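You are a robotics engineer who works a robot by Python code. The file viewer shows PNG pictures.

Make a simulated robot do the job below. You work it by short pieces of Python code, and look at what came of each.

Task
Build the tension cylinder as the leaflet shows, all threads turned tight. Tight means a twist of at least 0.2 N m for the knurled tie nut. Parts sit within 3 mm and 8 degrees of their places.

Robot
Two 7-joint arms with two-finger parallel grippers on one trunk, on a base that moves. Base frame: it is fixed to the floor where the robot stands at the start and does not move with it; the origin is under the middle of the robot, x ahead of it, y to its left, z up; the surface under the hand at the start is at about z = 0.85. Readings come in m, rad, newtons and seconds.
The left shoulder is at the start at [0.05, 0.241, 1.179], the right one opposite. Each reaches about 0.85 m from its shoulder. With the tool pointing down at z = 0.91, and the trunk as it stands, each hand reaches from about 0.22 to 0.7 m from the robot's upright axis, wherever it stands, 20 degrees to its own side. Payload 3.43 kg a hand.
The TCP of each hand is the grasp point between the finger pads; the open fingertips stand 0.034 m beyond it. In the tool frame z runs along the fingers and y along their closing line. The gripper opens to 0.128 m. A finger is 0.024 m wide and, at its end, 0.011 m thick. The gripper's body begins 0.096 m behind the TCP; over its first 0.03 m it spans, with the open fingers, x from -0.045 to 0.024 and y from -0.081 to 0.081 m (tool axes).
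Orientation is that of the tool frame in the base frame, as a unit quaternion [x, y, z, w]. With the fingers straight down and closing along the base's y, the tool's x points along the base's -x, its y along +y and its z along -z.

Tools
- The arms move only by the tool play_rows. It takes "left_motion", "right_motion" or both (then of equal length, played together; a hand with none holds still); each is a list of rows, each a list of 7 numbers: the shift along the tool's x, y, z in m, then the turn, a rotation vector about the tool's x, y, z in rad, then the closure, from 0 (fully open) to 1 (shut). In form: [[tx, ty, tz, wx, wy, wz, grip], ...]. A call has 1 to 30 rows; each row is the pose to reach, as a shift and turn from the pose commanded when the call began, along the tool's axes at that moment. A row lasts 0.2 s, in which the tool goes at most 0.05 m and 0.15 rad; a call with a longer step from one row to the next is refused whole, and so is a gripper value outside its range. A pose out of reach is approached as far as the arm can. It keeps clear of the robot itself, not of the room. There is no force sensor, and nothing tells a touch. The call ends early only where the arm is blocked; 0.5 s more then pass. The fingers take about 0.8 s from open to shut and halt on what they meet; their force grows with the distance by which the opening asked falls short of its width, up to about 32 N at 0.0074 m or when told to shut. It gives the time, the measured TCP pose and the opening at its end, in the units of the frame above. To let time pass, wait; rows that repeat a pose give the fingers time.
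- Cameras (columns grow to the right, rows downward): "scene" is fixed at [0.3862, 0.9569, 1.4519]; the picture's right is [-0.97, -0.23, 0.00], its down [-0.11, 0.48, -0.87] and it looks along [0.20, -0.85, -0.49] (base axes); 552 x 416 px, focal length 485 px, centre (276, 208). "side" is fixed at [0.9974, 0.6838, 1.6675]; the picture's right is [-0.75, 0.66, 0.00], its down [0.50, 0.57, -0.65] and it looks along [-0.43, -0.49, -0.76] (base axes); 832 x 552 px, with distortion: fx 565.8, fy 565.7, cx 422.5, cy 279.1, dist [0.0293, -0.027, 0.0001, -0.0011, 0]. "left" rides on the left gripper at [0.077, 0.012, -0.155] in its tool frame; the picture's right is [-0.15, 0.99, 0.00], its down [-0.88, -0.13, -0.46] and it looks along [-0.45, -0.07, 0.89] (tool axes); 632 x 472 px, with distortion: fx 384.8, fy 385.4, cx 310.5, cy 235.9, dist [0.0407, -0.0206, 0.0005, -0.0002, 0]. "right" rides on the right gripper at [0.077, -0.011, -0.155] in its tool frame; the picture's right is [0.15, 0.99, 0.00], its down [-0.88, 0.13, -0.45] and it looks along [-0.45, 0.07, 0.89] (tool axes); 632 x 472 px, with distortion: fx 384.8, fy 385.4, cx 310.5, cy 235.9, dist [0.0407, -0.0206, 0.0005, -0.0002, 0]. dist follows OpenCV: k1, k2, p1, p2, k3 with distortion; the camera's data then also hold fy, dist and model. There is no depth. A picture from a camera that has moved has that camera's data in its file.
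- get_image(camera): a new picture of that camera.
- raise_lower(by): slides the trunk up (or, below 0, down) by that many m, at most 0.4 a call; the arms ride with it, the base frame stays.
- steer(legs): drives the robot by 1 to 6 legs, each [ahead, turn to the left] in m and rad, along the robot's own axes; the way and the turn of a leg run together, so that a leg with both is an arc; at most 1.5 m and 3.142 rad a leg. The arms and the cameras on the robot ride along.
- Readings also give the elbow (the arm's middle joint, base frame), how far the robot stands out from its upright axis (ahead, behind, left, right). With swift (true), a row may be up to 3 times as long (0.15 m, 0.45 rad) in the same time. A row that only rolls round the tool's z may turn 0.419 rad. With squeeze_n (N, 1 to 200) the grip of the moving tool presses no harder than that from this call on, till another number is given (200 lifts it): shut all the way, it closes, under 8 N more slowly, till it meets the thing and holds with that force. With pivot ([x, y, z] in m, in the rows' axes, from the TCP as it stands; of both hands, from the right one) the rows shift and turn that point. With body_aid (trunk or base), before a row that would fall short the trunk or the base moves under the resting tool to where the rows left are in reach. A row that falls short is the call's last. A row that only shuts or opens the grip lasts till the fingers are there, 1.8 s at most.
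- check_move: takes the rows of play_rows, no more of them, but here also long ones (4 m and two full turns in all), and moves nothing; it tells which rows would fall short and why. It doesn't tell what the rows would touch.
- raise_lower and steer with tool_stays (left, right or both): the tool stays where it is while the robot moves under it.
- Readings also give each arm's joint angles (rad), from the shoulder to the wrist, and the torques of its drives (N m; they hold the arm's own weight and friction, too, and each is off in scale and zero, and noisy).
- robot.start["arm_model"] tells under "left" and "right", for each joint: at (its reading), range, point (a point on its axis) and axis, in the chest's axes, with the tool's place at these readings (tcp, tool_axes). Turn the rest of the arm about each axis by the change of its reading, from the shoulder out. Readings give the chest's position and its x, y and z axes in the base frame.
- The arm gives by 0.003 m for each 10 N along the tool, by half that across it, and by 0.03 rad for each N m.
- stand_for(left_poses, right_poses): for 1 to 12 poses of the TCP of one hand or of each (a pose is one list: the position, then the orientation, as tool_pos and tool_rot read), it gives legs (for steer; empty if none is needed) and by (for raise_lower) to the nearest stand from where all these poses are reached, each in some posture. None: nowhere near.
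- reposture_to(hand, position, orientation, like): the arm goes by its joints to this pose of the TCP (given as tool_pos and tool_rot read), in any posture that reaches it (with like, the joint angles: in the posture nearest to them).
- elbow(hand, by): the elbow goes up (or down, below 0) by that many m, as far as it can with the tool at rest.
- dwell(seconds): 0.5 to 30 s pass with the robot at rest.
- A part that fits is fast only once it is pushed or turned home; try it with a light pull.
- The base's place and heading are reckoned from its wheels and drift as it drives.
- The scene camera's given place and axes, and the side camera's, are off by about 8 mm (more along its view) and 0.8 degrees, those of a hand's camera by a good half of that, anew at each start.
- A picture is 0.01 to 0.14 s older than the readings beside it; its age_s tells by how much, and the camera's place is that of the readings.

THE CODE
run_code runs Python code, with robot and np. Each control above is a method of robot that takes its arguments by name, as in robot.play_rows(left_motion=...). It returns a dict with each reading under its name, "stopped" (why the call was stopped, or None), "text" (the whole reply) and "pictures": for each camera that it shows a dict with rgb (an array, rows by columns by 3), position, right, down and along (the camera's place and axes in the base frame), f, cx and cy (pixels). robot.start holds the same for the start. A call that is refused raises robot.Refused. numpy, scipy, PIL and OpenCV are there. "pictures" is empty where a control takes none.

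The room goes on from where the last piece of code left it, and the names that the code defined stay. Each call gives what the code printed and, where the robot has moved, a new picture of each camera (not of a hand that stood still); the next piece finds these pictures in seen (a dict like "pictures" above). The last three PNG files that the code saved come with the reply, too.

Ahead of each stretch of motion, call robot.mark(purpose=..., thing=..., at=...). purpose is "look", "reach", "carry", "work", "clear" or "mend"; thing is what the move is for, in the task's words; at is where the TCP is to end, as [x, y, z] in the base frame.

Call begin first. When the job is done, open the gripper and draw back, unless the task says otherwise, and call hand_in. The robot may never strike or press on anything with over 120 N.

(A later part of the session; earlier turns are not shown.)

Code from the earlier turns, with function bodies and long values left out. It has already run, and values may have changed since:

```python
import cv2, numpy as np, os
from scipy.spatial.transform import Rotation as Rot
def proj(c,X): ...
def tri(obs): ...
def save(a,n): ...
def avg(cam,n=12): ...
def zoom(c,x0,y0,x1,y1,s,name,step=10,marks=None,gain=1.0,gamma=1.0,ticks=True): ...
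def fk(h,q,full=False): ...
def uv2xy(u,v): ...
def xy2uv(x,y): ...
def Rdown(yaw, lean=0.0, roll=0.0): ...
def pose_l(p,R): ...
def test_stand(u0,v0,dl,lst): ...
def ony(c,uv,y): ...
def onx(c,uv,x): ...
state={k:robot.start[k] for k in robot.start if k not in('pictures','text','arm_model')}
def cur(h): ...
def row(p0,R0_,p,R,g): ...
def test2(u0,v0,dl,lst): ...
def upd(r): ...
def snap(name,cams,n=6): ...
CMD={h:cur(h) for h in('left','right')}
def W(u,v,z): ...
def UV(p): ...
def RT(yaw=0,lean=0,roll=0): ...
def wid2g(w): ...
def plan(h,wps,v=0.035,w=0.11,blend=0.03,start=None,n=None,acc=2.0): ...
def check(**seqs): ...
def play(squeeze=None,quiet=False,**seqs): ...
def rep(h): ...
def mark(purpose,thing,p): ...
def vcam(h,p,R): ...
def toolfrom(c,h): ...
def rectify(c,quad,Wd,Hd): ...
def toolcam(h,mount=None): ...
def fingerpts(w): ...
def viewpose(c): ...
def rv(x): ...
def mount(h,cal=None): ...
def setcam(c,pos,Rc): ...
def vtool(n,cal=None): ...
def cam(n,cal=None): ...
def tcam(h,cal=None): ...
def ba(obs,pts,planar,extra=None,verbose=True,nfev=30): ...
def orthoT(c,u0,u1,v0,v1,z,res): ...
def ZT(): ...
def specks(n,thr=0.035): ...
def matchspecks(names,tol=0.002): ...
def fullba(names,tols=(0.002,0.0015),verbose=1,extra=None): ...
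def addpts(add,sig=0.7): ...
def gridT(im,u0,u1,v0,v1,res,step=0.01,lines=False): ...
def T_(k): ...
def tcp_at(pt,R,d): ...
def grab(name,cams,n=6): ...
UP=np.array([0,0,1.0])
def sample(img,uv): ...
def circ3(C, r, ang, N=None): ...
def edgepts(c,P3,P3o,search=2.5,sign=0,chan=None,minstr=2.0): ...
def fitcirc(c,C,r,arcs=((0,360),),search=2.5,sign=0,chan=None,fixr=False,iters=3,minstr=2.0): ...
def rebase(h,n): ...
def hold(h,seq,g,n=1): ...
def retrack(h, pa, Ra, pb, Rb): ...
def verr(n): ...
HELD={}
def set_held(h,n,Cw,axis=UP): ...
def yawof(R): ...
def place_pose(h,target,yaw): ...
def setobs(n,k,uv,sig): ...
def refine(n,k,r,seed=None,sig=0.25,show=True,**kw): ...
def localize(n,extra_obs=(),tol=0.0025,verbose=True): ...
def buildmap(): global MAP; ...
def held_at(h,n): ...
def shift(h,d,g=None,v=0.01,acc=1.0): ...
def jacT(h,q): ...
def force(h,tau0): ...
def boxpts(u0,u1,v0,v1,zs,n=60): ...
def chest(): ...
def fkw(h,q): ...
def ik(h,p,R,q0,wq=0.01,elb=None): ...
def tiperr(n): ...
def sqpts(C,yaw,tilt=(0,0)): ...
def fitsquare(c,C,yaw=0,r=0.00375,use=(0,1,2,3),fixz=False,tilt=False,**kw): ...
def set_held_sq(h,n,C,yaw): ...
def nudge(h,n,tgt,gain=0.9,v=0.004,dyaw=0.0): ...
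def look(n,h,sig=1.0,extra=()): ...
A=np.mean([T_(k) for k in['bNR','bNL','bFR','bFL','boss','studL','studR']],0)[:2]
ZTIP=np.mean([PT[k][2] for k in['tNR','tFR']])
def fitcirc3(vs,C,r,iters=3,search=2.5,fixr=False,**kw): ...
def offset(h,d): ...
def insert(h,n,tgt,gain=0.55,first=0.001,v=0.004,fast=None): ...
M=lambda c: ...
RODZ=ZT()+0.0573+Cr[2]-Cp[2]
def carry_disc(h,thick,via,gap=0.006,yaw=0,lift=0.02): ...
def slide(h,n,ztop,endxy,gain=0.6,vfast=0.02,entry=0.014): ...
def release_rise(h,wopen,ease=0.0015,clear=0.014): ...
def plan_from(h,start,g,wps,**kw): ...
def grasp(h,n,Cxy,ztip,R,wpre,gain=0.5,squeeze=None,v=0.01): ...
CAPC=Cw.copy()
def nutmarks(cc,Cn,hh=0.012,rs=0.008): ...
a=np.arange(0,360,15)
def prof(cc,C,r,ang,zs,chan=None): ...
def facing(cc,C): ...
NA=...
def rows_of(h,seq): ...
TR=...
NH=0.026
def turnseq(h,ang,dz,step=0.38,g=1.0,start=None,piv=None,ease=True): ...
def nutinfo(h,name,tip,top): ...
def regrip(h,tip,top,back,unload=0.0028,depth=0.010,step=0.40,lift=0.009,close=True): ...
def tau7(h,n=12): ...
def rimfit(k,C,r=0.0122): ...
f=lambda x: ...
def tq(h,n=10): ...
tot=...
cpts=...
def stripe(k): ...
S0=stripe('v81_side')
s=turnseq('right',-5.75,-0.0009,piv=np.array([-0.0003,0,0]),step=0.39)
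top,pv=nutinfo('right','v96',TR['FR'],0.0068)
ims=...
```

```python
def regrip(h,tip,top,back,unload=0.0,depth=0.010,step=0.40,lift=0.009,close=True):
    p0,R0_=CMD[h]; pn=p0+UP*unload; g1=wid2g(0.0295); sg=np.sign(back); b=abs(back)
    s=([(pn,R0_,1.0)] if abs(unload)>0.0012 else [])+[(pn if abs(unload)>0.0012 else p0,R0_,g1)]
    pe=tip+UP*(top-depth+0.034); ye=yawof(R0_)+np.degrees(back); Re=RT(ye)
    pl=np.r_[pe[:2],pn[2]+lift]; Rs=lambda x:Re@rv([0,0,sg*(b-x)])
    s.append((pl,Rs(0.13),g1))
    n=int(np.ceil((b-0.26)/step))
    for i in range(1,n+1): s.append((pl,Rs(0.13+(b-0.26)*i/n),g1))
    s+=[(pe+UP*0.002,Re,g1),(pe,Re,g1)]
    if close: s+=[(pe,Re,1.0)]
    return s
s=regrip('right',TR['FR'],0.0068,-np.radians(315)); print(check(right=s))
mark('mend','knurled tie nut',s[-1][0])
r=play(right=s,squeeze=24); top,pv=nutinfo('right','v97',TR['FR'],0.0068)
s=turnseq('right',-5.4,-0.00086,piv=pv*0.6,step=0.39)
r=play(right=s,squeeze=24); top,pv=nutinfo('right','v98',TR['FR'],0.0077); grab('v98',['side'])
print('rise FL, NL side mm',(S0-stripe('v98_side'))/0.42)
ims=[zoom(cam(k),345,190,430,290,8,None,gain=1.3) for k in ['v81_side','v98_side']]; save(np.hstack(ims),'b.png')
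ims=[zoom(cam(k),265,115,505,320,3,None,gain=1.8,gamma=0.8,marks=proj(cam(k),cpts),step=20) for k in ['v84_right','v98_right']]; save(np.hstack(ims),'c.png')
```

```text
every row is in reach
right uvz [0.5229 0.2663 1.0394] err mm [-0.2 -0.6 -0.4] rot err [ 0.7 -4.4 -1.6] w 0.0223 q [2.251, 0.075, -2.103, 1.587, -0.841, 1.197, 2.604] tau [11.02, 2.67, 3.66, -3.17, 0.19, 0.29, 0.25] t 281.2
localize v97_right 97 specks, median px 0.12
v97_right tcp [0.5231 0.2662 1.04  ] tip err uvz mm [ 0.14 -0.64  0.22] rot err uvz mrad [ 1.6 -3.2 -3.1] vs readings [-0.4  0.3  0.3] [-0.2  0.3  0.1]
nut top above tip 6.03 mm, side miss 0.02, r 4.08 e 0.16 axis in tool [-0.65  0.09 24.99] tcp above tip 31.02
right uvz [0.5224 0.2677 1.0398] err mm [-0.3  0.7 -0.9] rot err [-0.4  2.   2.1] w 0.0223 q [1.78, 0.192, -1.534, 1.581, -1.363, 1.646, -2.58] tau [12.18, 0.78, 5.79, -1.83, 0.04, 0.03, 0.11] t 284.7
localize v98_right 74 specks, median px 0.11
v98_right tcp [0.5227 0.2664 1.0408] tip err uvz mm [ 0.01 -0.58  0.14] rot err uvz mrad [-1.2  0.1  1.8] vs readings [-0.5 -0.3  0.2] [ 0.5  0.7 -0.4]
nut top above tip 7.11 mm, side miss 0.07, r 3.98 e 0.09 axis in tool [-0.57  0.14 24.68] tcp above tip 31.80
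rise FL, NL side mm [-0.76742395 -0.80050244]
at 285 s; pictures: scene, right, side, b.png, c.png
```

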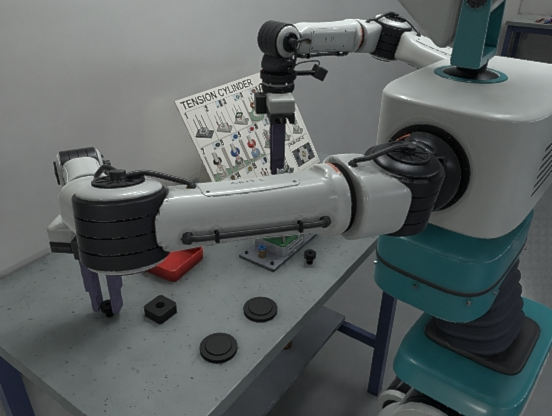

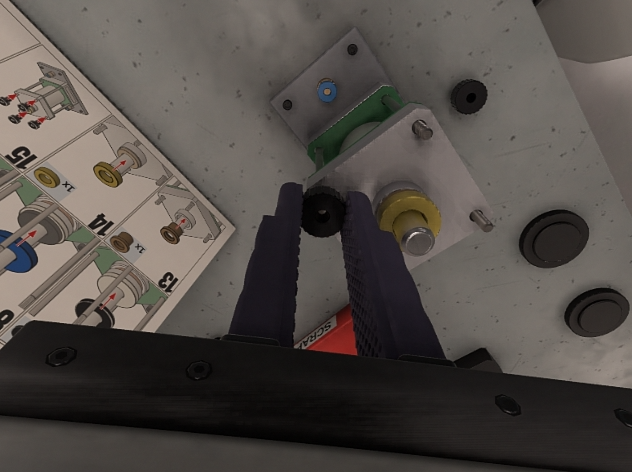

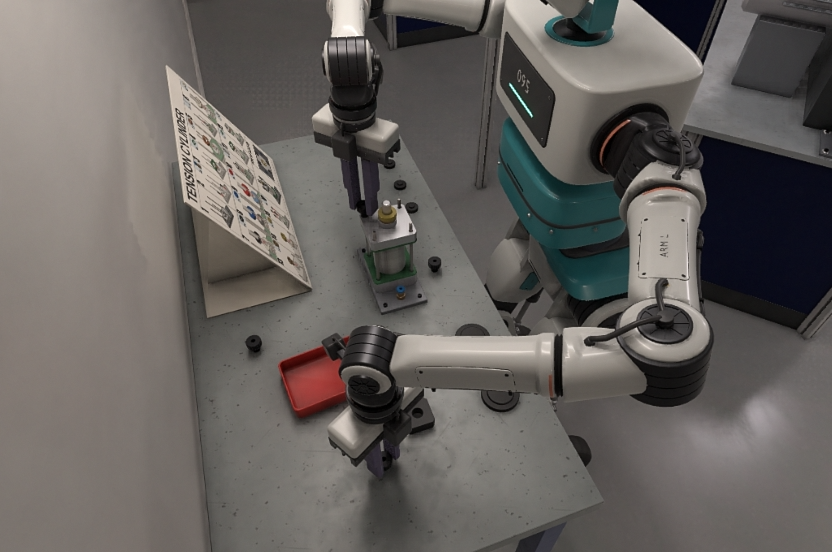

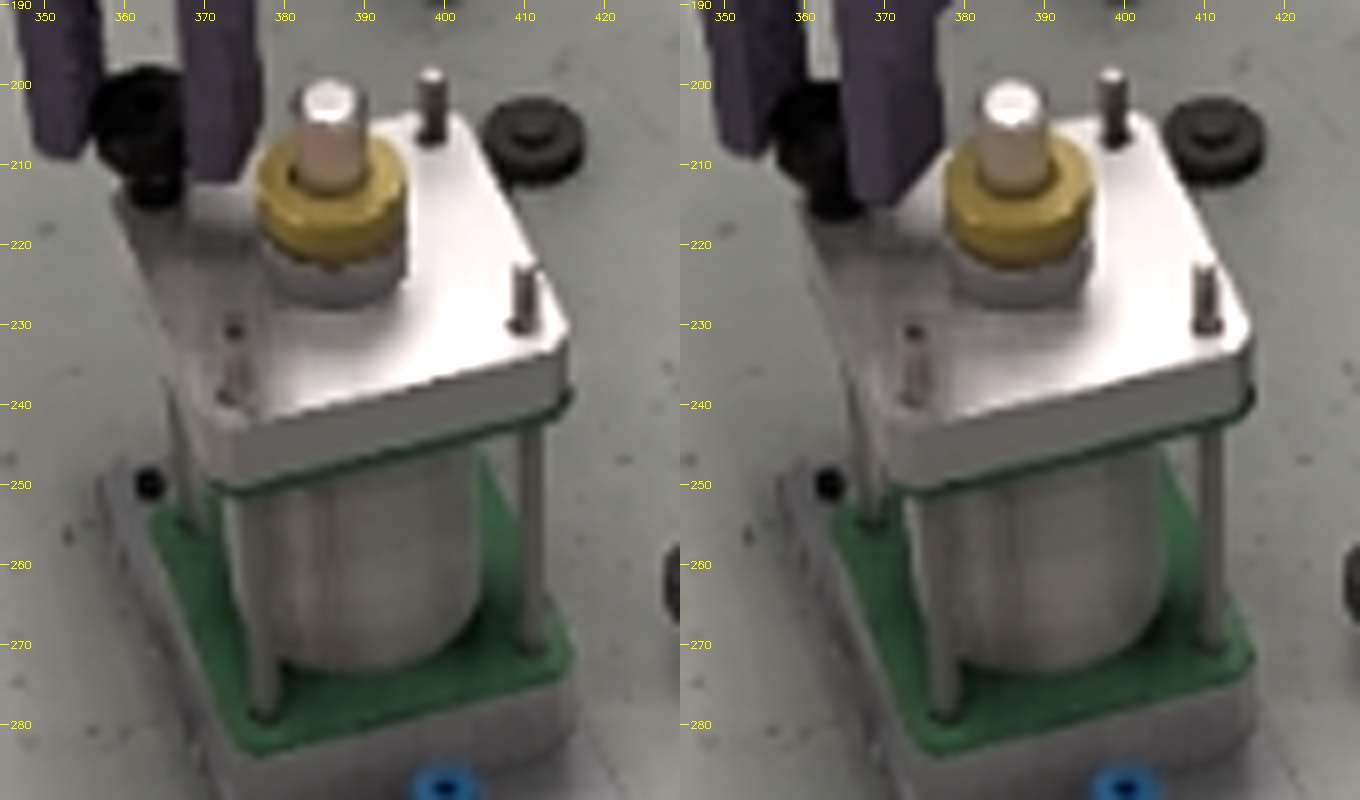

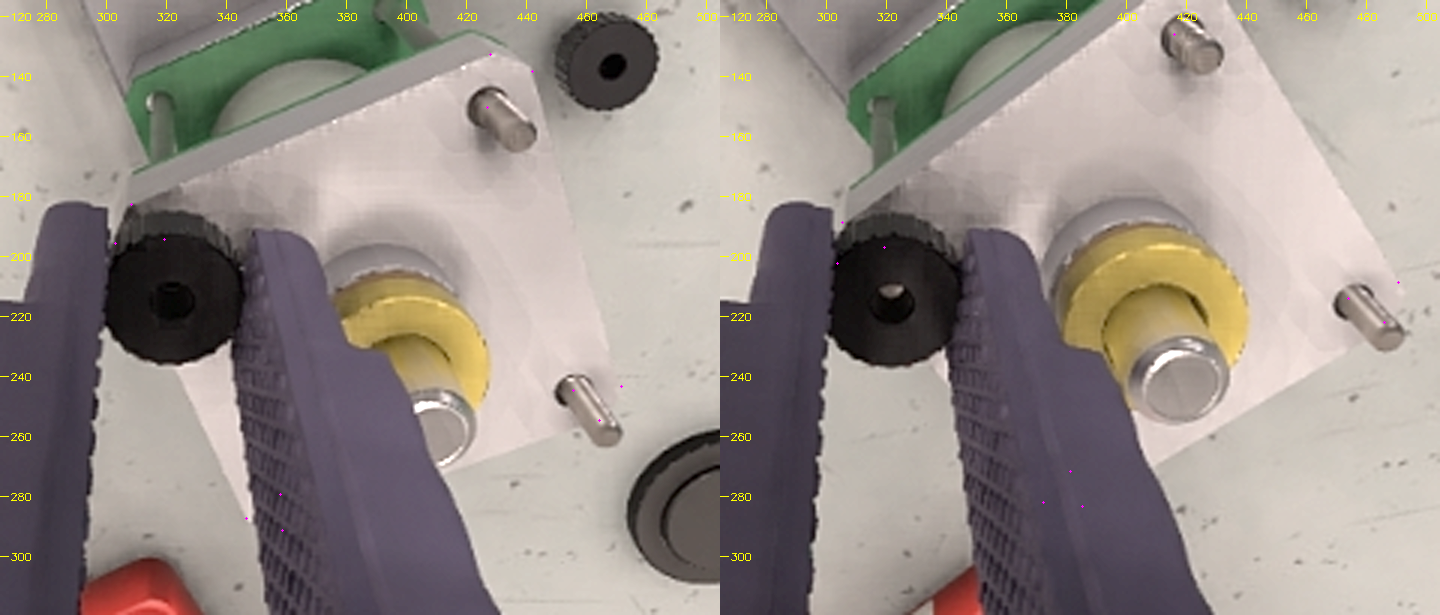

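```python
TURNS={'FR':3.295}
p0,R0_=CMD['right']; g1=wid2g(0.0295); g2=wid2g(0.042)
rows=[(p0,R0_,g1)]
RA=RT(0); pgA=tcp_at(np.r_[NA[:2],ZT()+0.016],RA,0.034)
zc=RODZ+0.048
sR=plan_from('right',(p0,R0_),g1,[(p0+UP*0.012,R0_,g1,0.012),(np.r_[p0[:2],zc],RT(35),g2,0.025),(W(0.43,0.295,zc),RT(8),g2,0.03),(np.r_[pgA[:2],1.04]+W(-0.004,0,0),RA,g2,0.03),(pgA+UP*0.045+W(-0.003,0,0),RA,g2,0.03),(pgA+UP*0.015,RA,g2,0.015),(pgA,RA,g2,0.008)])
p1,R1=CMD['left']; pwL=W(0.50,0.545,1.06)
n=len(sR)
sL=plan('left',[(p1+UP*0.015,R1,1.0,0.008),(p1+UP*0.06+W(-0.02,-0.02,0),RT(150),1.0,0.02),(pwL,RT(245),1.0,0.03)],w=0.135)
for i in range(max(len(sL),len(sR))): print(i,UV(sL[min(i,len(sL)-1)][0]).round(3),round(yawof(sL[min(i,len(sL)-1)][1])),UV(sR[min(i,len(sR)-1)][0]).round(3),round(yawof(sR[min(i,len(sR)-1)][1])))
print(check(left=sL+[sL[-1]]*(len(sR)-len(sL)),right=sR+[sR[-1]]*(len(sL)-len(sR))))
```

```text
0 [0.614 0.655 0.901] -240 [0.523 0.267 1.044] 43
1 [0.614 0.655 0.906] -240 [0.523 0.267 1.055] 42
2 [0.613 0.653 0.915] -238 [0.521 0.268 1.074] 37
3 [0.609 0.65  0.925] -233 [0.51  0.271 1.085] 32
4 [0.604 0.645 0.936] -225 [0.49  0.277 1.087] 25
5 [0.599 0.64  0.947] -218 [0.469 0.283 1.087] 19
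6 [0.594 0.635 0.957] -211 [0.447 0.29  1.087] 13
7 [0.587 0.628 0.966] -203 [0.429 0.297 1.078] 8
8 [0.58  0.621 0.974] -196 [0.413 0.304 1.058] 3
9 [0.573 0.614 0.982] -188 [0.404 0.31  1.032] 1
10 [0.565 0.607 0.99 ] -181 [0.402 0.311 1.004] 0
11 [0.558 0.6   0.998] -174 [0.403 0.311 0.974] 0
12 [0.551 0.594 1.005] -166 [0.403 0.311 0.949] 0
13 [0.543 0.587 1.013] -159 [0.404 0.311 0.93 ] 0
14 [0.536 0.58  1.021] -152 [0.406 0.311 0.917] 0
15 [0.529 0.573 1.029] -144 [0.406 0.311 0.907] 0
16 [0.522 0.566 1.037] -137 [0.406 0.311 0.902] 0
17 [0.514 0.559 1.045] -129 [0.406 0.311 0.9  ] 0
18 [0.507 0.552 1.052] -122 [0.406 0.311 0.9  ] 0
19 [0.502 0.547 1.058] -117 [0.406 0.311 0.9  ] 0
20 [0.5   0.545 1.06 ] -115 [0.406 0.311 0.9  ] 0
every row is in reach
at 285 s; pictures: scene, side
```

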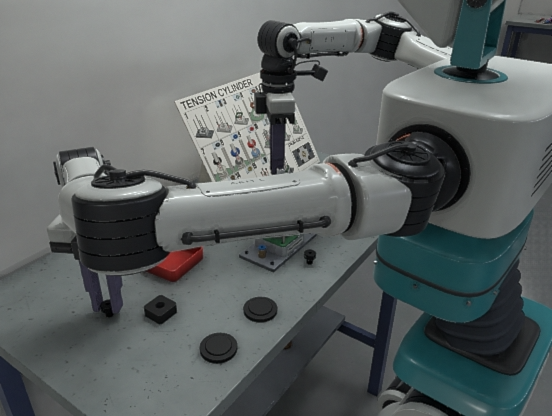

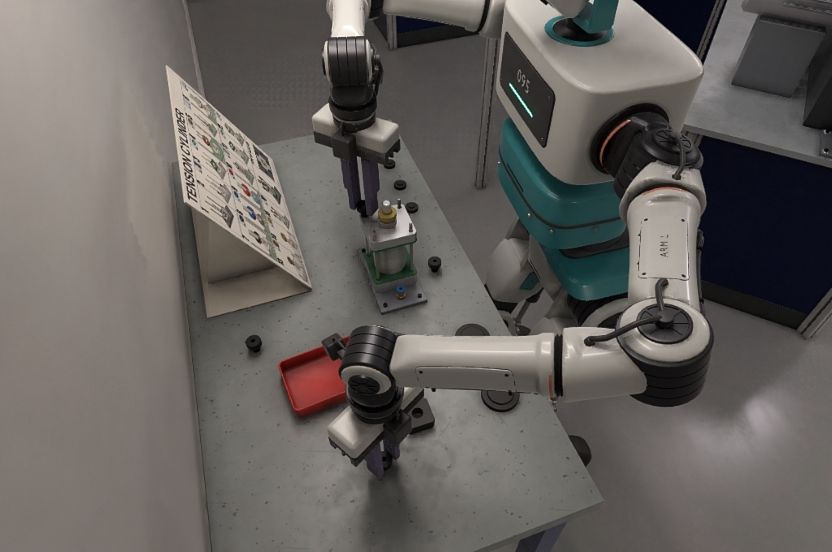

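```python
mark('clear','knurled tie nut',p0); play(right=rows,quiet=True)
mark('reach','knurled tie nut',pgA); r=play(left=sL,right=sR)
cr=look('v99','right'); c=look('v99','left')
o=fitcirc(cr,NA,0.0037,sign=1,minstr=1.0,search=3); print(UV(o[0]),o[1:3]); NA2=o[0]
p,R=vtool('v99_right'); print('nutA in tool',(R.T@(NA2-p)*1000).round(2))
grab('v99',['side']); print('rise FL, NL side mm',(S0-stripe('v99_side'))/0.42)
```

```text
left uvz [0.5013 0.5463 1.0604] err mm [1.3 1.3 0.4] rot err [ 1.9  0.7 -1.1] w 0.0236 q [2.11, 1.124, -1.808, 2.056, -1.251, 1.689, 2.142] tau [9.73, -3.95, 6.77, -1.99, -0.02, 0.17, 0.03] t 290.0
right uvz [0.4069 0.3099 0.9   ] err mm [ 0.9 -1.   0.5] rot err [-2.   0.4  3.4] w 0.0422 q [1.688, 0.059, -1.815, 1.916, -1.539, 1.307, -1.388] tau [10.59, 0.87, 5.79, -0.79, -0.02, -0.16, 0.22] t 290.0
localize v99_right 54 specks, median px 0.14
v99_right tcp [0.4068 0.3104 0.9   ] tip err uvz mm [ 0.8  -0.53  0.43] rot err uvz mrad [-0.1  0.3  0.3] vs readings [-0.2  0.6 -0.2] [ 1.4 -0.  -0.9]
localize v99_left 61 specks, median px 0.14
v99_left tcp [0.5015 0.5464 1.0609] tip err uvz mm [1.46 1.49 0.88] rot err uvz mrad [ 2.5  1.7 -0.8] vs readings [0.4 0.  0.2] [ 1.3  0.6 -1.2]
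[0.4059924  0.31088878 0.87557092] (np.float64(0.0037747946371669006), 0.17780919589384503)
nutA in tool [ 0.77  0.53 24.41]
rise FL, NL side mm [475.05627397 579.78900775]
at 290 s; pictures: scene, right, left, side
```

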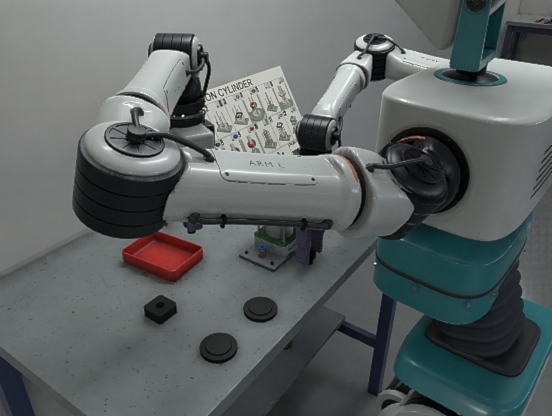

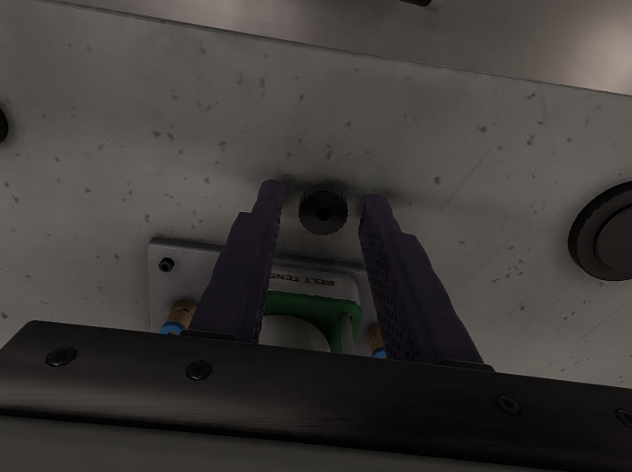

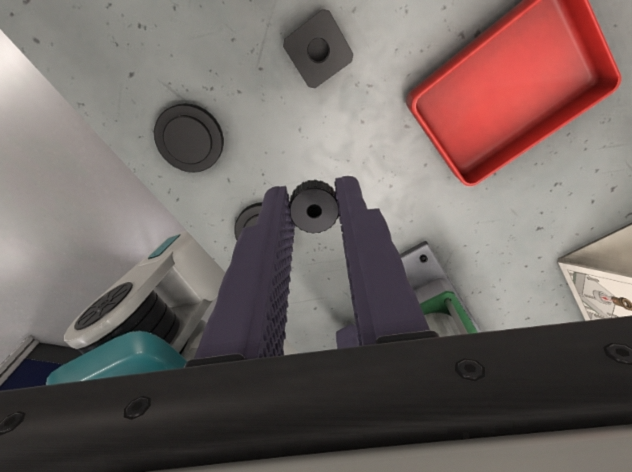

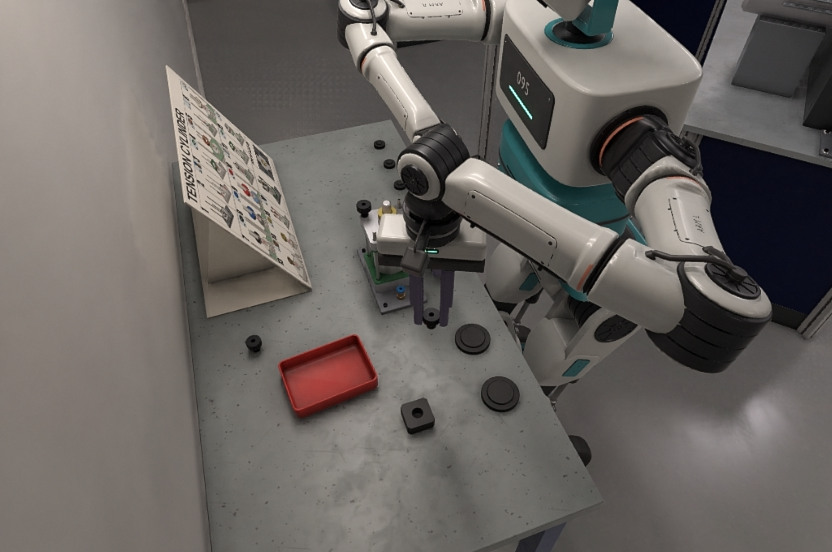

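```python
p0,R0_=CMD['right']; pn=p0+W(-0.0004,0.0002,0)
mark('reach','knurled tie nut',pn); r=play(right=[(pn,R0_,wid2g(0.036)),(pn,R0_,1.0)],squeeze=24)
cr=look('v100','right')
o=fitcirc(cr,NA,0.0037,sign=1,minstr=1.0,search=3); print(UV(o[0]),o[1:3]); set_held('right','v100_right',o[0]); print(HELD['right']['pt']*1000)
Cw=held_at('left','v99_left'); o=fitcirc(cam('v99_left'),Cw,0.0037,sign=1,minstr=1.0,search=3); print('left nut shift',UV(o[0]-Cw)*1000)
pwR=W(0.45,0.07,1.07)
sR=plan('right',[(pn+UP*0.02+W(-0.002,0,0),R0_,1.0,0.01),(pn+UP*0.075+W(-0.008,-0.004,0),R0_,1.0,0.025),(W(0.40,0.20,1.04),RT(15),1.0,0.035),(pwR,RT(40),1.0,0.035)])
tgt=TR['NL']+UP*(NH+0.004); pp,Rp=place_pose('left',tgt,248); p1,R1=CMD['left']
sL=plan('left',[(pp+UP*0.018+W(0.008,0.06,0),Rp,1.0,0.03),(pp+UP*0.014,Rp,1.0,0.02),(pp,Rp,1.0,0.007)])
sL=[(p1,R1,1.0)]*6+sL
for i in range(max(len(sL),len(sR))): print(i,UV(sL[min(i,len(sL)-1)][0]).round(3),round(yawof(sL[min(i,len(sL)-1)][1])),UV(sR[min(i,len(sR)-1)][0]).round(3),round(yawof(sR[min(i,len(sR)-1)][1])))
print(check(left=sL+[sL[-1]]*(len(sR)-len(sL)),right=sR+[sR[-1]]*(len(sL)-len(sR))))
```

```text
right uvz [0.4064 0.311  0.8991] err mm [ 0.9 -0.1 -0.4] rot err [-1.6  2.3  3.4] w 0.024 q [1.684, 0.054, -1.831, 1.913, -1.546, 1.295, -1.384] tau [10.64, 0.51, 5.44, -0.82, -0.04, -0.19, 0.23] t 291.7
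localize v100_right 57 specks, median px 0.13
v100_right tcp [0.4057 0.3106 0.8994] tip err uvz mm [ 0.08 -0.51 -0.19] rot err uvz mrad [-1.5  2.3 -0.6] vs readings [-1.  -0.6  0.2] [ 0.3  0.3 -0.9]
[0.40600438 0.31070215 0.87557092] (np.float64(0.003724621415521299), 0.17214321872229196)
[-0.34354664  0.10664133 23.79017968]
left nut shift [-0.02799574 -0.00666042  0.        ]
0 [0.5   0.545 1.06 ] -115 [0.405 0.311 0.902] 0
1 [0.5   0.545 1.06 ] -115 [0.405 0.311 0.909] 0
2 [0.5   0.545 1.06 ] -115 [0.403 0.311 0.923] 0
3 [0.5   0.545 1.06 ] -115 [0.401 0.309 0.943] 0
4 [0.5   0.545 1.06 ] -115 [0.399 0.304 0.967] 1
5 [0.5   0.545 1.06 ] -115 [0.398 0.285 0.988] 3
6 [0.499 0.538 1.061] -115 [0.399 0.256 1.006] 7
7 [0.494 0.519 1.064] -114 [0.399 0.226 1.024] 11
8 [0.489 0.491 1.067] -114 [0.404 0.196 1.039] 16
9 [0.483 0.464 1.071] -113 [0.414 0.165 1.048] 22
10 [0.477 0.436 1.075] -113 [0.426 0.133 1.055] 28
11 [0.471 0.409 1.078] -112 [0.438 0.101 1.063] 34
12 [0.467 0.386 1.08 ] -112 [0.447 0.078 1.068] 38
13 [0.464 0.366 1.079] -112 [0.45 0.07 1.07] 40
14 [0.461 0.347 1.078] -112 [0.45 0.07 1.07] 40
15 [0.46  0.335 1.075] -112 [0.45 0.07 1.07] 40
16 [0.459 0.331 1.069] -112 [0.45 0.07 1.07] 40
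17 [0.459 0.331 1.064] -112 [0.45 0.07 1.07] 40
18 [0.459 0.331 1.063] -112 [0.45 0.07 1.07] 40
every row is in reach
at 292 s; pictures: scene, right, side
```

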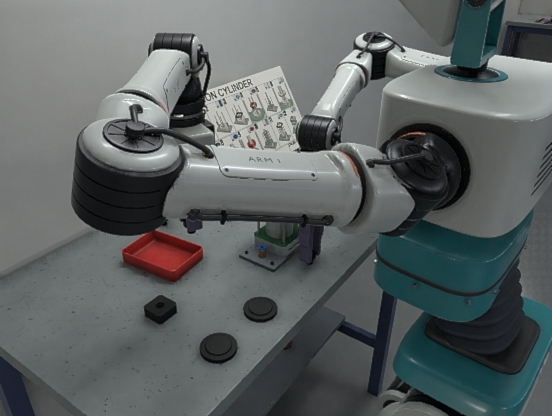

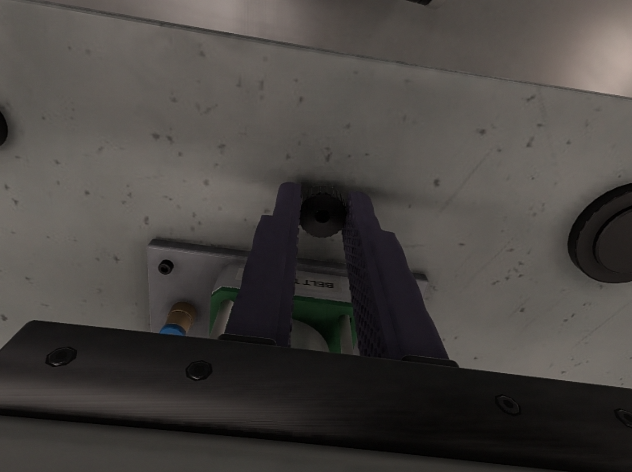

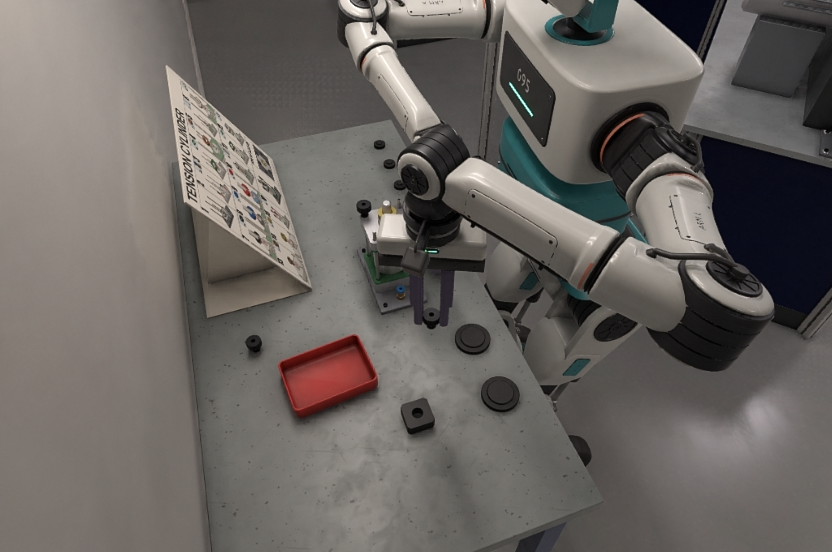

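```python
mark('carry','knurled tie nut',pp-UP*0.02); r=play(left=sL,right=sR)
tauL=np.array(state['left_joint torques'])
c=look('v101','left'); Cw=held_at('left','v101_left'); print('held-tip',UV(Cw-TR['NL'])*1000)
o=fitcirc(c,Cw,0.0037,sign=1,minstr=1.0,search=3); print(UV(o[0]-TR['NL'])*1000,o[1:3])
zoom(c,200,110,440,320,4,'a.png',marks=np.vstack([proj(c,circ3(Cw,0.0125,a)),proj(c,sqpts(W(*A,ZTIP),0))]),gain=1.2,gamma=0.8)
```

```text
left uvz [0.4606 0.33   1.0629] err mm [ 1.3 -1.3  0.1] rot err [-6.  -1.4  3. ] w 0.0236 q [2.07, 0.476, -1.721, 1.988, -1.129, 1.471, 2.728] tau [10.95, 0.08, 6.19, -3.03, -0.06, 0.02, 0.02] t 295.8
right uvz [0.4488 0.0689 1.0701] err mm [-1.2 -1.1  0.1] rot err [ 0.3 -2.   0.7] w 0.0237 q [1.861, 0.88, -1.482, 2.101, -1.253, 1.74, -2.669] tau [9.75, -1.16, 5.14, -2.43, 0.01, -0.11, 0.16] t 295.8
localize v101_left 54 specks, median px 0.12
v101_left tcp [0.4598 0.3305 1.0638] tip err uvz mm [ 0.61 -0.86  0.97] rot err uvz mrad [-3.2 -3.2  1.4] vs readings [ 0.5 -0.4  0.5] [ 0.5  0.2 -0.9]
held-tip [ 0.59190508 -0.83860151 30.97128644]
[ 0.56727619 -0.83909039 30.97128644] (np.float64(0.003711235515970086), 0.08028644471979499)
at 296 s; pictures: scene, right, left, side, a.png
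```

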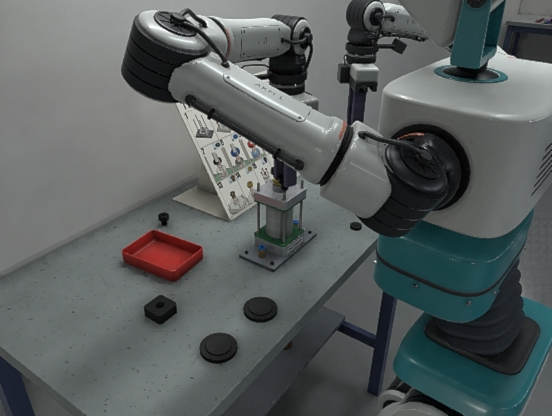

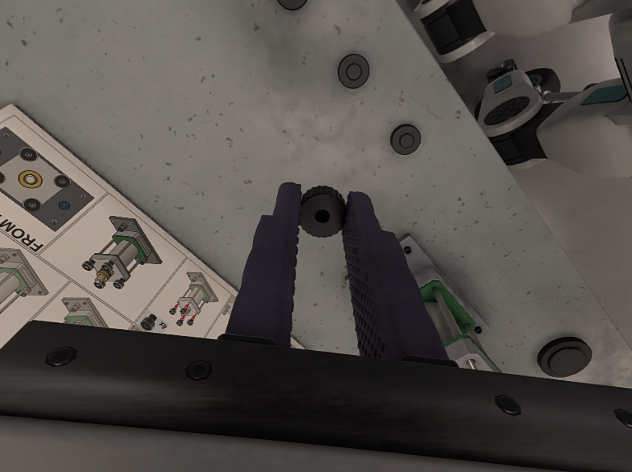

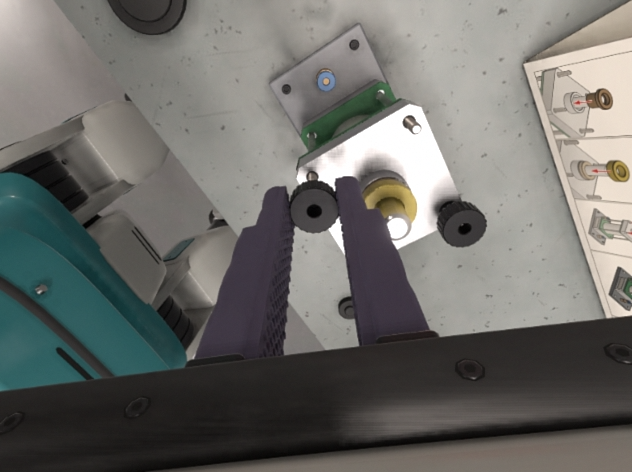

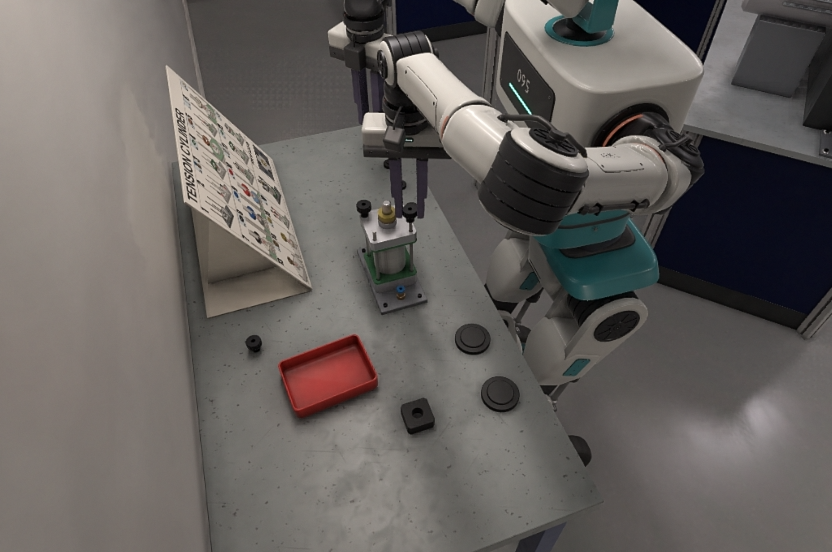

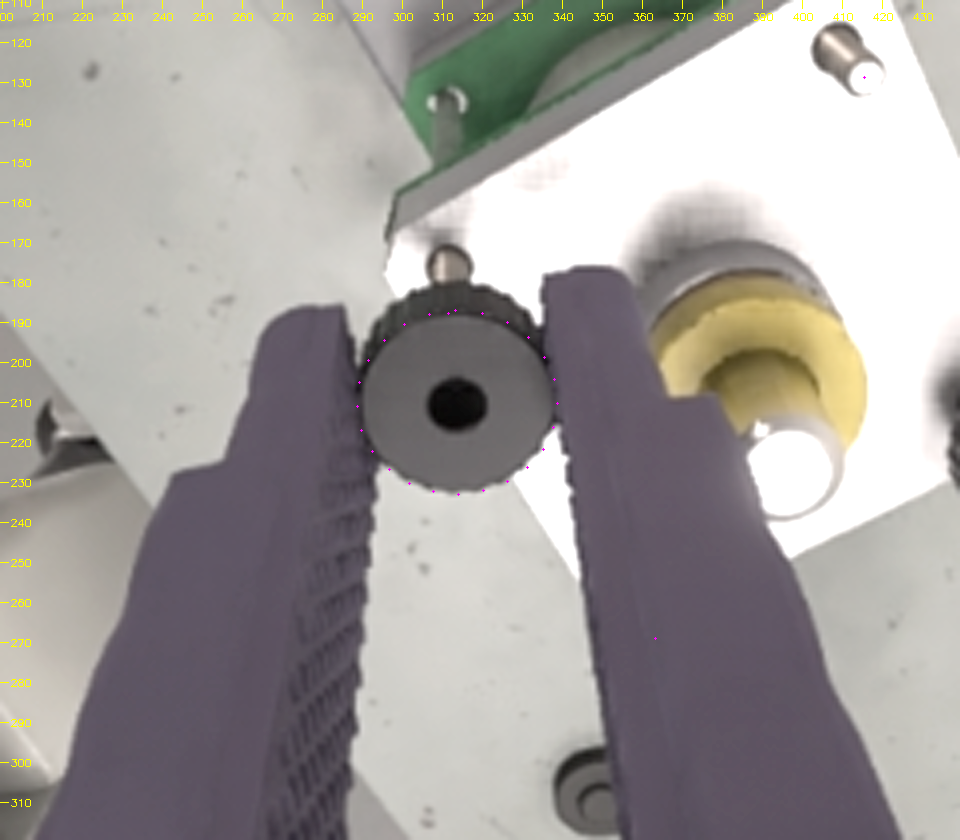

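```python
def nut_on(h,name,tip,gain=0.6):
    Cw=held_at(h,name); p0,R0_=CMD[h]; e=Cw-tip; d=-np.r_[e[:2],0]*gain; H=e[2]-0.0092
    return plan(h,[(p0+d-UP*0.001,R0_,None,0.001),(p0+d-UP*(e[2]-NH+0.003),R0_,None,0.0025),(p0+d-UP*(H-0.003),R0_,None,0.005),(p0+d-UP*H,R0_,None,0.003)],acc=1.0)
s=nut_on('left','v101_left',TR['NL'])
mark('carry','knurled tie nut',s[-1][0]); r=play(left=s,squeeze=24)
top,pv=nutinfo('left','v102',TR['NL'],0.011); Cw=held_at('left','v102_left'); print('held-tip',UV(Cw-TR['NL'])*1000,force('left',tauL))
print([l for l in r['text'].split('\n') if 'allow' in l])
```

```text
left uvz [0.4587 0.3294 1.0443] err mm [-0.2 -2.4  3.2] rot err [-3.4 -2.5  1.2] w 0.0236 q [2.039, 0.476, -1.749, 2.014, -1.173, 1.435, 2.745] tau [8.13, -0.32, 4.17, -2.04, -0.21, -0.22, -0.03] t 297.8
localize v102_left 50 specks, median px 0.1
v102_left tcp [0.4595 0.3314 1.044 ] tip err uvz mm [ 0.66 -0.5   2.92] rot err uvz mrad [-2.2 -2.9  2.1] vs readings [ 1.   0.9 -0.3] [0.7 0.1 0.5]
nut top above tip 10.82 mm, side miss 0.22, r 3.72 e 0.09 axis in tool [-0.53 -0.23 24.16] tcp above tip 34.98
held-tip [ 0.29027615  0.01886714 11.14694297] [ 0.3 -0.6 -8.7]
["left joints allow a turn about the tool's z of: [5.76, -0.873]"]
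at 298 s; pictures: scene, left, side
```

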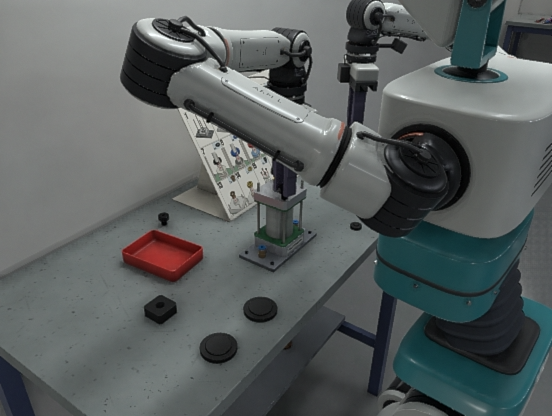

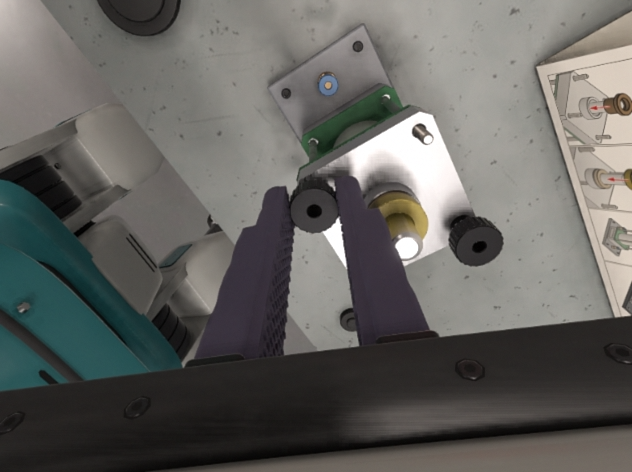

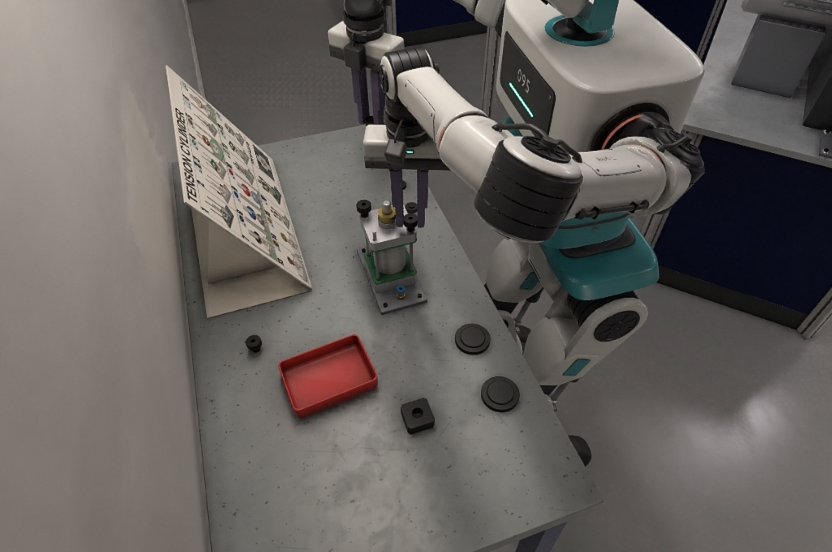

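```python
def allow(r,h):
    import re
    l=[l for l in r['text'].split('\n') if l.startswith(h+' joints allow')][0]; return [float(x) for x in re.findall(r'-?\d+\.?\d*',l.split('of:')[1])]
for ang in [6.1,5.9,5.75]:
    s=turnseq('left',ang,0.0004,piv=pv*0.7,step=0.39); print(ang,check(left=s))
s=turnseq('left',5.75,0.0004,piv=pv*0.7,step=0.39)
mark('work','knurled tie nut',s[-1][0]); r=play(left=s,squeeze=24); TURNS['NL']=5.75/6.283
top,pv=nutinfo('left','v103',TR['NL'],0.010); print(allow(r,'left'),UV(state['left_elbow']))
```

```text
6.1 left hand would fall short: row 17 (row 17: joint 6, 7 at its end (1 is at the shoulder); short by 0.0 m and 0.209 rad; another posture of the arm reaches the last pose; with body_aid the robot looks for a place from which the rows are in reach)
5.9 every row is in reach
5.75 every row is in reach
left uvz [0.4601 0.3316 1.0431] err mm [ 1.4 -0.4  2.4] rot err [-8.  -1.6  1.7] w 0.0236 q [1.649, 0.473, -1.349, 2.021, -1.393, 1.763, -2.901] tau [9.77, -0.01, 5.02, -1.03, 0.22, 0.33, 0.0] t 301.4
localize v103_left 55 specks, median px 0.12
v103_left tcp [0.4593 0.3316 1.043 ] tip err uvz mm [ 0.66 -0.5   2.33] rot err uvz mrad [-5.2 -2.9  8.4] vs readings [ 0.5  0.3 -0.4] [1.6 1.2 4.6]
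nut top above tip 9.90 mm, side miss 0.30, r 3.74 e 0.06 axis in tool [-0.49 -0.31 24.09] tcp above tip 33.99
[0.0, -6.283] [0.46645749 0.62788879 1.2162    ]
at 301 s; pictures: scene, left, side
```

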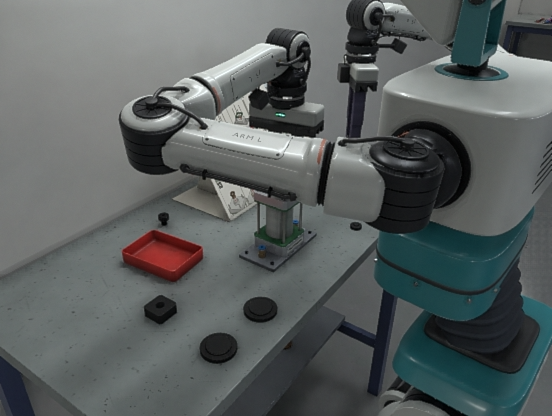

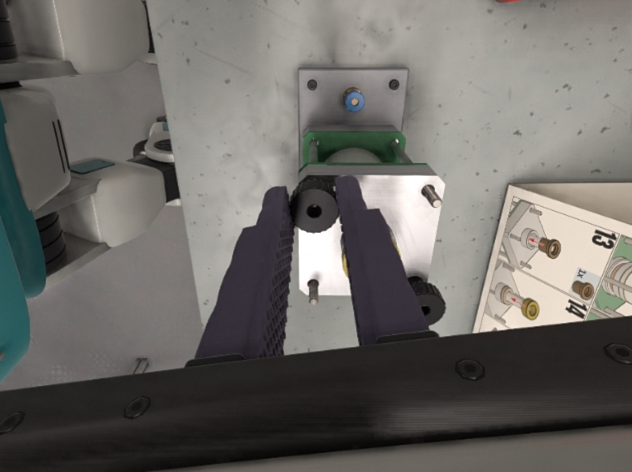

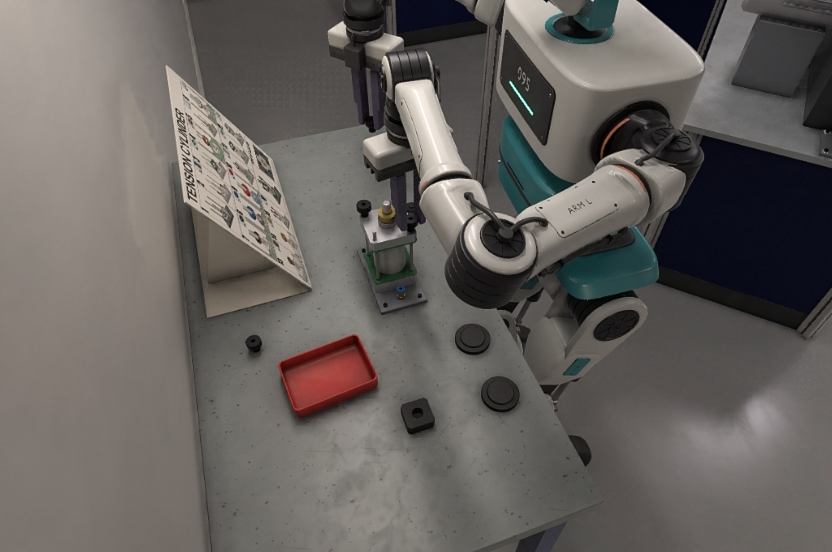

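```python
def stroke(h,key,back,fwd,name,unload=0.0,top0=0.0111):
    tip=TR[key]; top=top0-TURNS[key]*0.001
    s=regrip(h,tip,top,back,unload=unload)
    mark('work','knurled tie nut',s[-1][0])
    r=play(squeeze=24,**{h:s}); assert not r['stopped']
    t,pv=nutinfo(h,name+'a',tip,top); al=allow(r,h); print('allow',al)
    if fwd:
        s=turnseq(h,fwd,fwd*0.00016,piv=pv*0.6,step=0.39)
        r=play(squeeze=24,**{h:s}); assert not r['stopped']
        TURNS[key]+=fwd/6.283; t,pv=nutinfo(h,name+'b',tip,top0-TURNS[key]*0.001); print('turns',round(TURNS[key],3),'allow',allow(r,h))
    return pv
pv=stroke('left','NL',5.9,5.85,'v104',unload=0.0022)
pv=stroke('left','NL',5.85,5.85,'v105')
```

```text
left uvz [0.4603 0.3319 1.0433] err mm [1.3 1.1 0.1] rot err [1.8 0.9 1.5] w 0.0223 q [2.21, 0.431, -1.93, 2.014, -1.061, 1.292, 2.826] tau [10.6, 0.57, 5.63, -3.12, -0.09, -0.01, 0.05] t 306.5
localize v104a_left 55 specks, median px 0.09
v104a_left tcp [0.4595 0.3318 1.0432] tip err uvz mm [ 0.45  0.96 -0.03] rot err uvz mrad [ 1.8 -0.1  2.3] vs readings [ 0.3 -0.6 -0.9] [ 0.6 -0.7 -1. ]
nut top above tip 10.06 mm, side miss 0.18, r 3.72 e 0.10 axis in tool [-1.03 -0.22 24.1 ] tcp above tip 34.16
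allow [5.934, -0.873]
left uvz [0.4597 0.3313 1.0416] err mm [ 0.9  0.3 -0.7] rot err [ 4.3  1.  -2.7] w 0.0223 q [1.677, 0.468, -1.375, 2.012, -1.375, 1.751, -2.861] tau [10.92, -0.9, 6.45, -2.07, -0.4, -0.43, -0.04] t 310.1
localize v104b_left 56 specks, median px 0.11
v104b_left tcp [0.4592 0.3317 1.0423] tip err uvz mm [0.33 0.85 0.01] rot err uvz mrad [ 3.   3.7 -1. ] vs readings [ 0.8  0.4 -0.4] [-0.   0.9  0.9]
nut top above tip 9.33 mm, side miss 0.26, r 3.74 e 0.07 axis in tool [-0.86 -0.26 23.93] tcp above tip 33.26
turns 1.846 allow [0.175, -6.283]
left uvz [0.4594 0.3307 1.0417] err mm [ 0.3 -0.1 -0.6] rot err [ 0.   0.  -2.9] w 0.0239 q [2.248, 0.414, -1.97, 2.014, -1.033, 1.255, 2.805] tau [11.04, 0.13, 5.42, -3.21, -0.09, -0.01, 0.06] t 315.1
localize v105a_left 52 specks, median px 0.09
v105a_left tcp [0.4592 0.3308 1.0423] tip err uvz mm [ 0.18 -0.11  0.  ] rot err uvz mrad [ 0.2 -1.3 -2.2] vs readings [ 0.4 -0.3 -0.1] [ 0.5 -0.9 -0.7]
nut top above tip 9.00 mm, side miss 0.20, r 3.73 e 0.08 axis in tool [ 0.06 -0.19 24.26] tcp above tip 33.26
allow [5.934, -0.873]
left uvz [0.4593 0.3307 1.0406] err mm [ 0.2 -0.2 -0.7] rot err [-3.9  4.6 -4.2] w 0.0239 q [1.695, 0.478, -1.391, 2.016, -1.365, 1.728, -2.868] tau [11.4, 1.5, 6.36, -1.56, -0.08, 0.87, -0.04] t 318.7
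localize v105b_left 56 specks, median px 0.11
v105b_left tcp [0.4594 0.3309 1.0414] tip err uvz mm [ 0.23 -0.2   0.05] rot err uvz mrad [-5.3  2.6 -1.8] vs readings [ 0.8 -0.4  0.7] [-0.  -0.3  1.9]
nut top above tip 8.22 mm, side miss 0.23, r 3.76 e 0.12 axis in tool [ 0.17 -0.24 24.14] tcp above tip 32.36
turns 2.777 allow [0.175, -6.283]
at 319 s; pictures: scene, side
```

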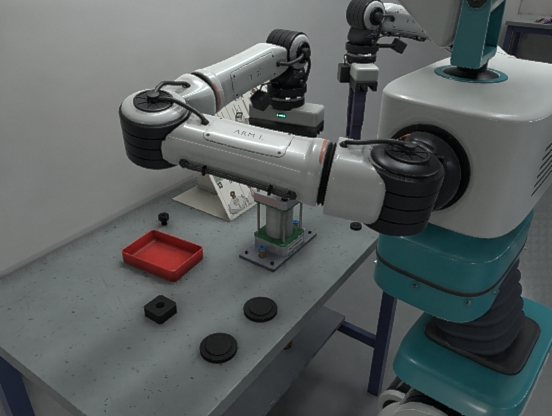

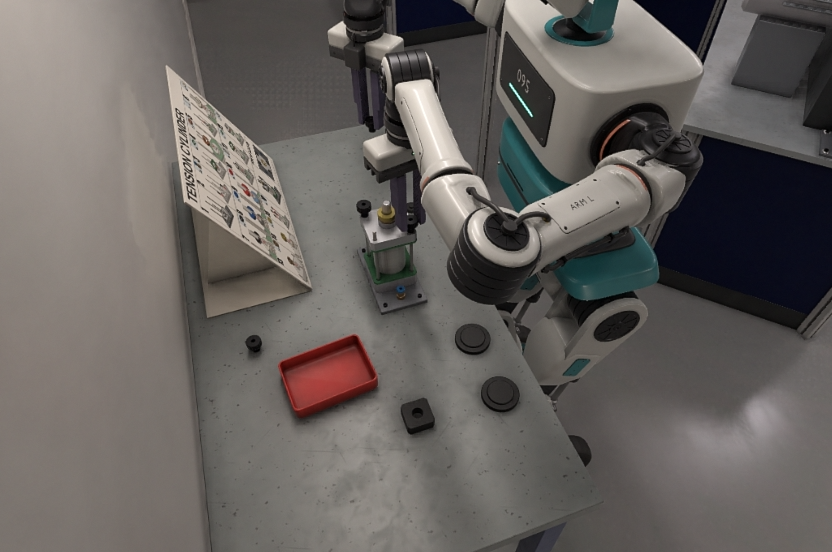

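```python
def tighten(h,key,pv,steps,goal=0.38,squeeze=24):
    idle={'left':0.01,'right':0.18}[h]; sg={'left':-1,'right':1}[h]; w0=state[h+'_gripper_width']
    for da in steps:
        s=turnseq(h,da,da*0.00016,piv=pv*0.6,step=0.39 if da>1.5 else 0.2,ease=da>1.5)
        r=play(squeeze=squeeze,quiet=True,**{h:s}); TURNS[key]+=da/6.283
        t=sg*(state[h+'_joint torques'][6]-idle); p,R=cur(h); lag=Rot.from_matrix(R.T@CMD[h][1]).as_rotvec()[2]
        print('turns %.3f torque %.2f lag mrad %.1f w %.4f q7 %.2f'%(TURNS[key],t,lag*1000,state[h+'_gripper_width'],state[h+'_joint angles'][6]),allow(r,h),r['stopped'])
        if t>goal or r['stopped'] or allow(r,h)[0]<0.1: break
    return t
pv=stroke('left','NL',5.9,0,'v106')
t=tighten('left','NL',pv,[3.9,0.5,0.4,0.4,0.35,0.3])
top,pv=nutinfo('left','v107',TR['NL'],0.0075)
```

```text
left uvz [0.4602 0.3311 1.0424] err mm [1.1 0.3 1.1] rot err [-2.7  0.8 -2.8] w 0.0224 q [2.288, 0.403, -2.016, 2.019, -1.004, 1.216, 2.829] tau [10.21, 0.27, 5.98, -2.91, 0.47, -0.26, 0.02] t 324.2
localize v106a_left 54 specks, median px 0.09
v106a_left tcp [0.4595 0.3323 1.0416] tip err uvz mm [0.47 1.37 0.27] rot err uvz mrad [-1.3 -1.3 -2.3] vs readings [ 0.3  0.5 -0.5] [1.5 0.2 0.2]
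nut top above tip 8.06 mm, side miss 0.21, r 3.77 e 0.08 axis in tool [-1.44 -0.2  24.53] tcp above tip 32.59
allow [5.934, -0.698]
turns 3.398 torque 0.02 lag mrad -0.3 w 0.0224 q7 -0.89 [2.094, -4.712] None
turns 3.478 torque 0.06 lag mrad -5.6 w 0.0224 q7 -1.39 [1.571, -5.061] None
turns 3.541 torque 0.06 lag mrad -0.3 w 0.0224 q7 -1.77 [1.222, -5.585] None
turns 3.605 torque 0.02 lag mrad -2.1 w 0.0224 q7 -2.17 [0.873, -5.934] None
turns 3.661 torque 0.08 lag mrad 4.1 w 0.0224 q7 -2.51 [0.524, -6.283] None
turns 3.708 torque 0.06 lag mrad 1.1 w 0.0224 q7 -2.82 [0.175, -6.283] None
localize v107_left 60 specks, median px 0.11
v107_left tcp [0.4591 0.3321 1.0407] tip err uvz mm [0.33 1.24 0.32] rot err uvz mrad [1.5 2.8 2.3] vs readings [ 0.5 -0.1  0.2] [0.1 0.6 1.8]
nut top above tip 7.43 mm, side miss 0.31, r 3.77 e 0.06 axis in tool [-1.24 -0.29 24.27] tcp above tip 31.70
at 331 s; pictures: scene, left, side
```

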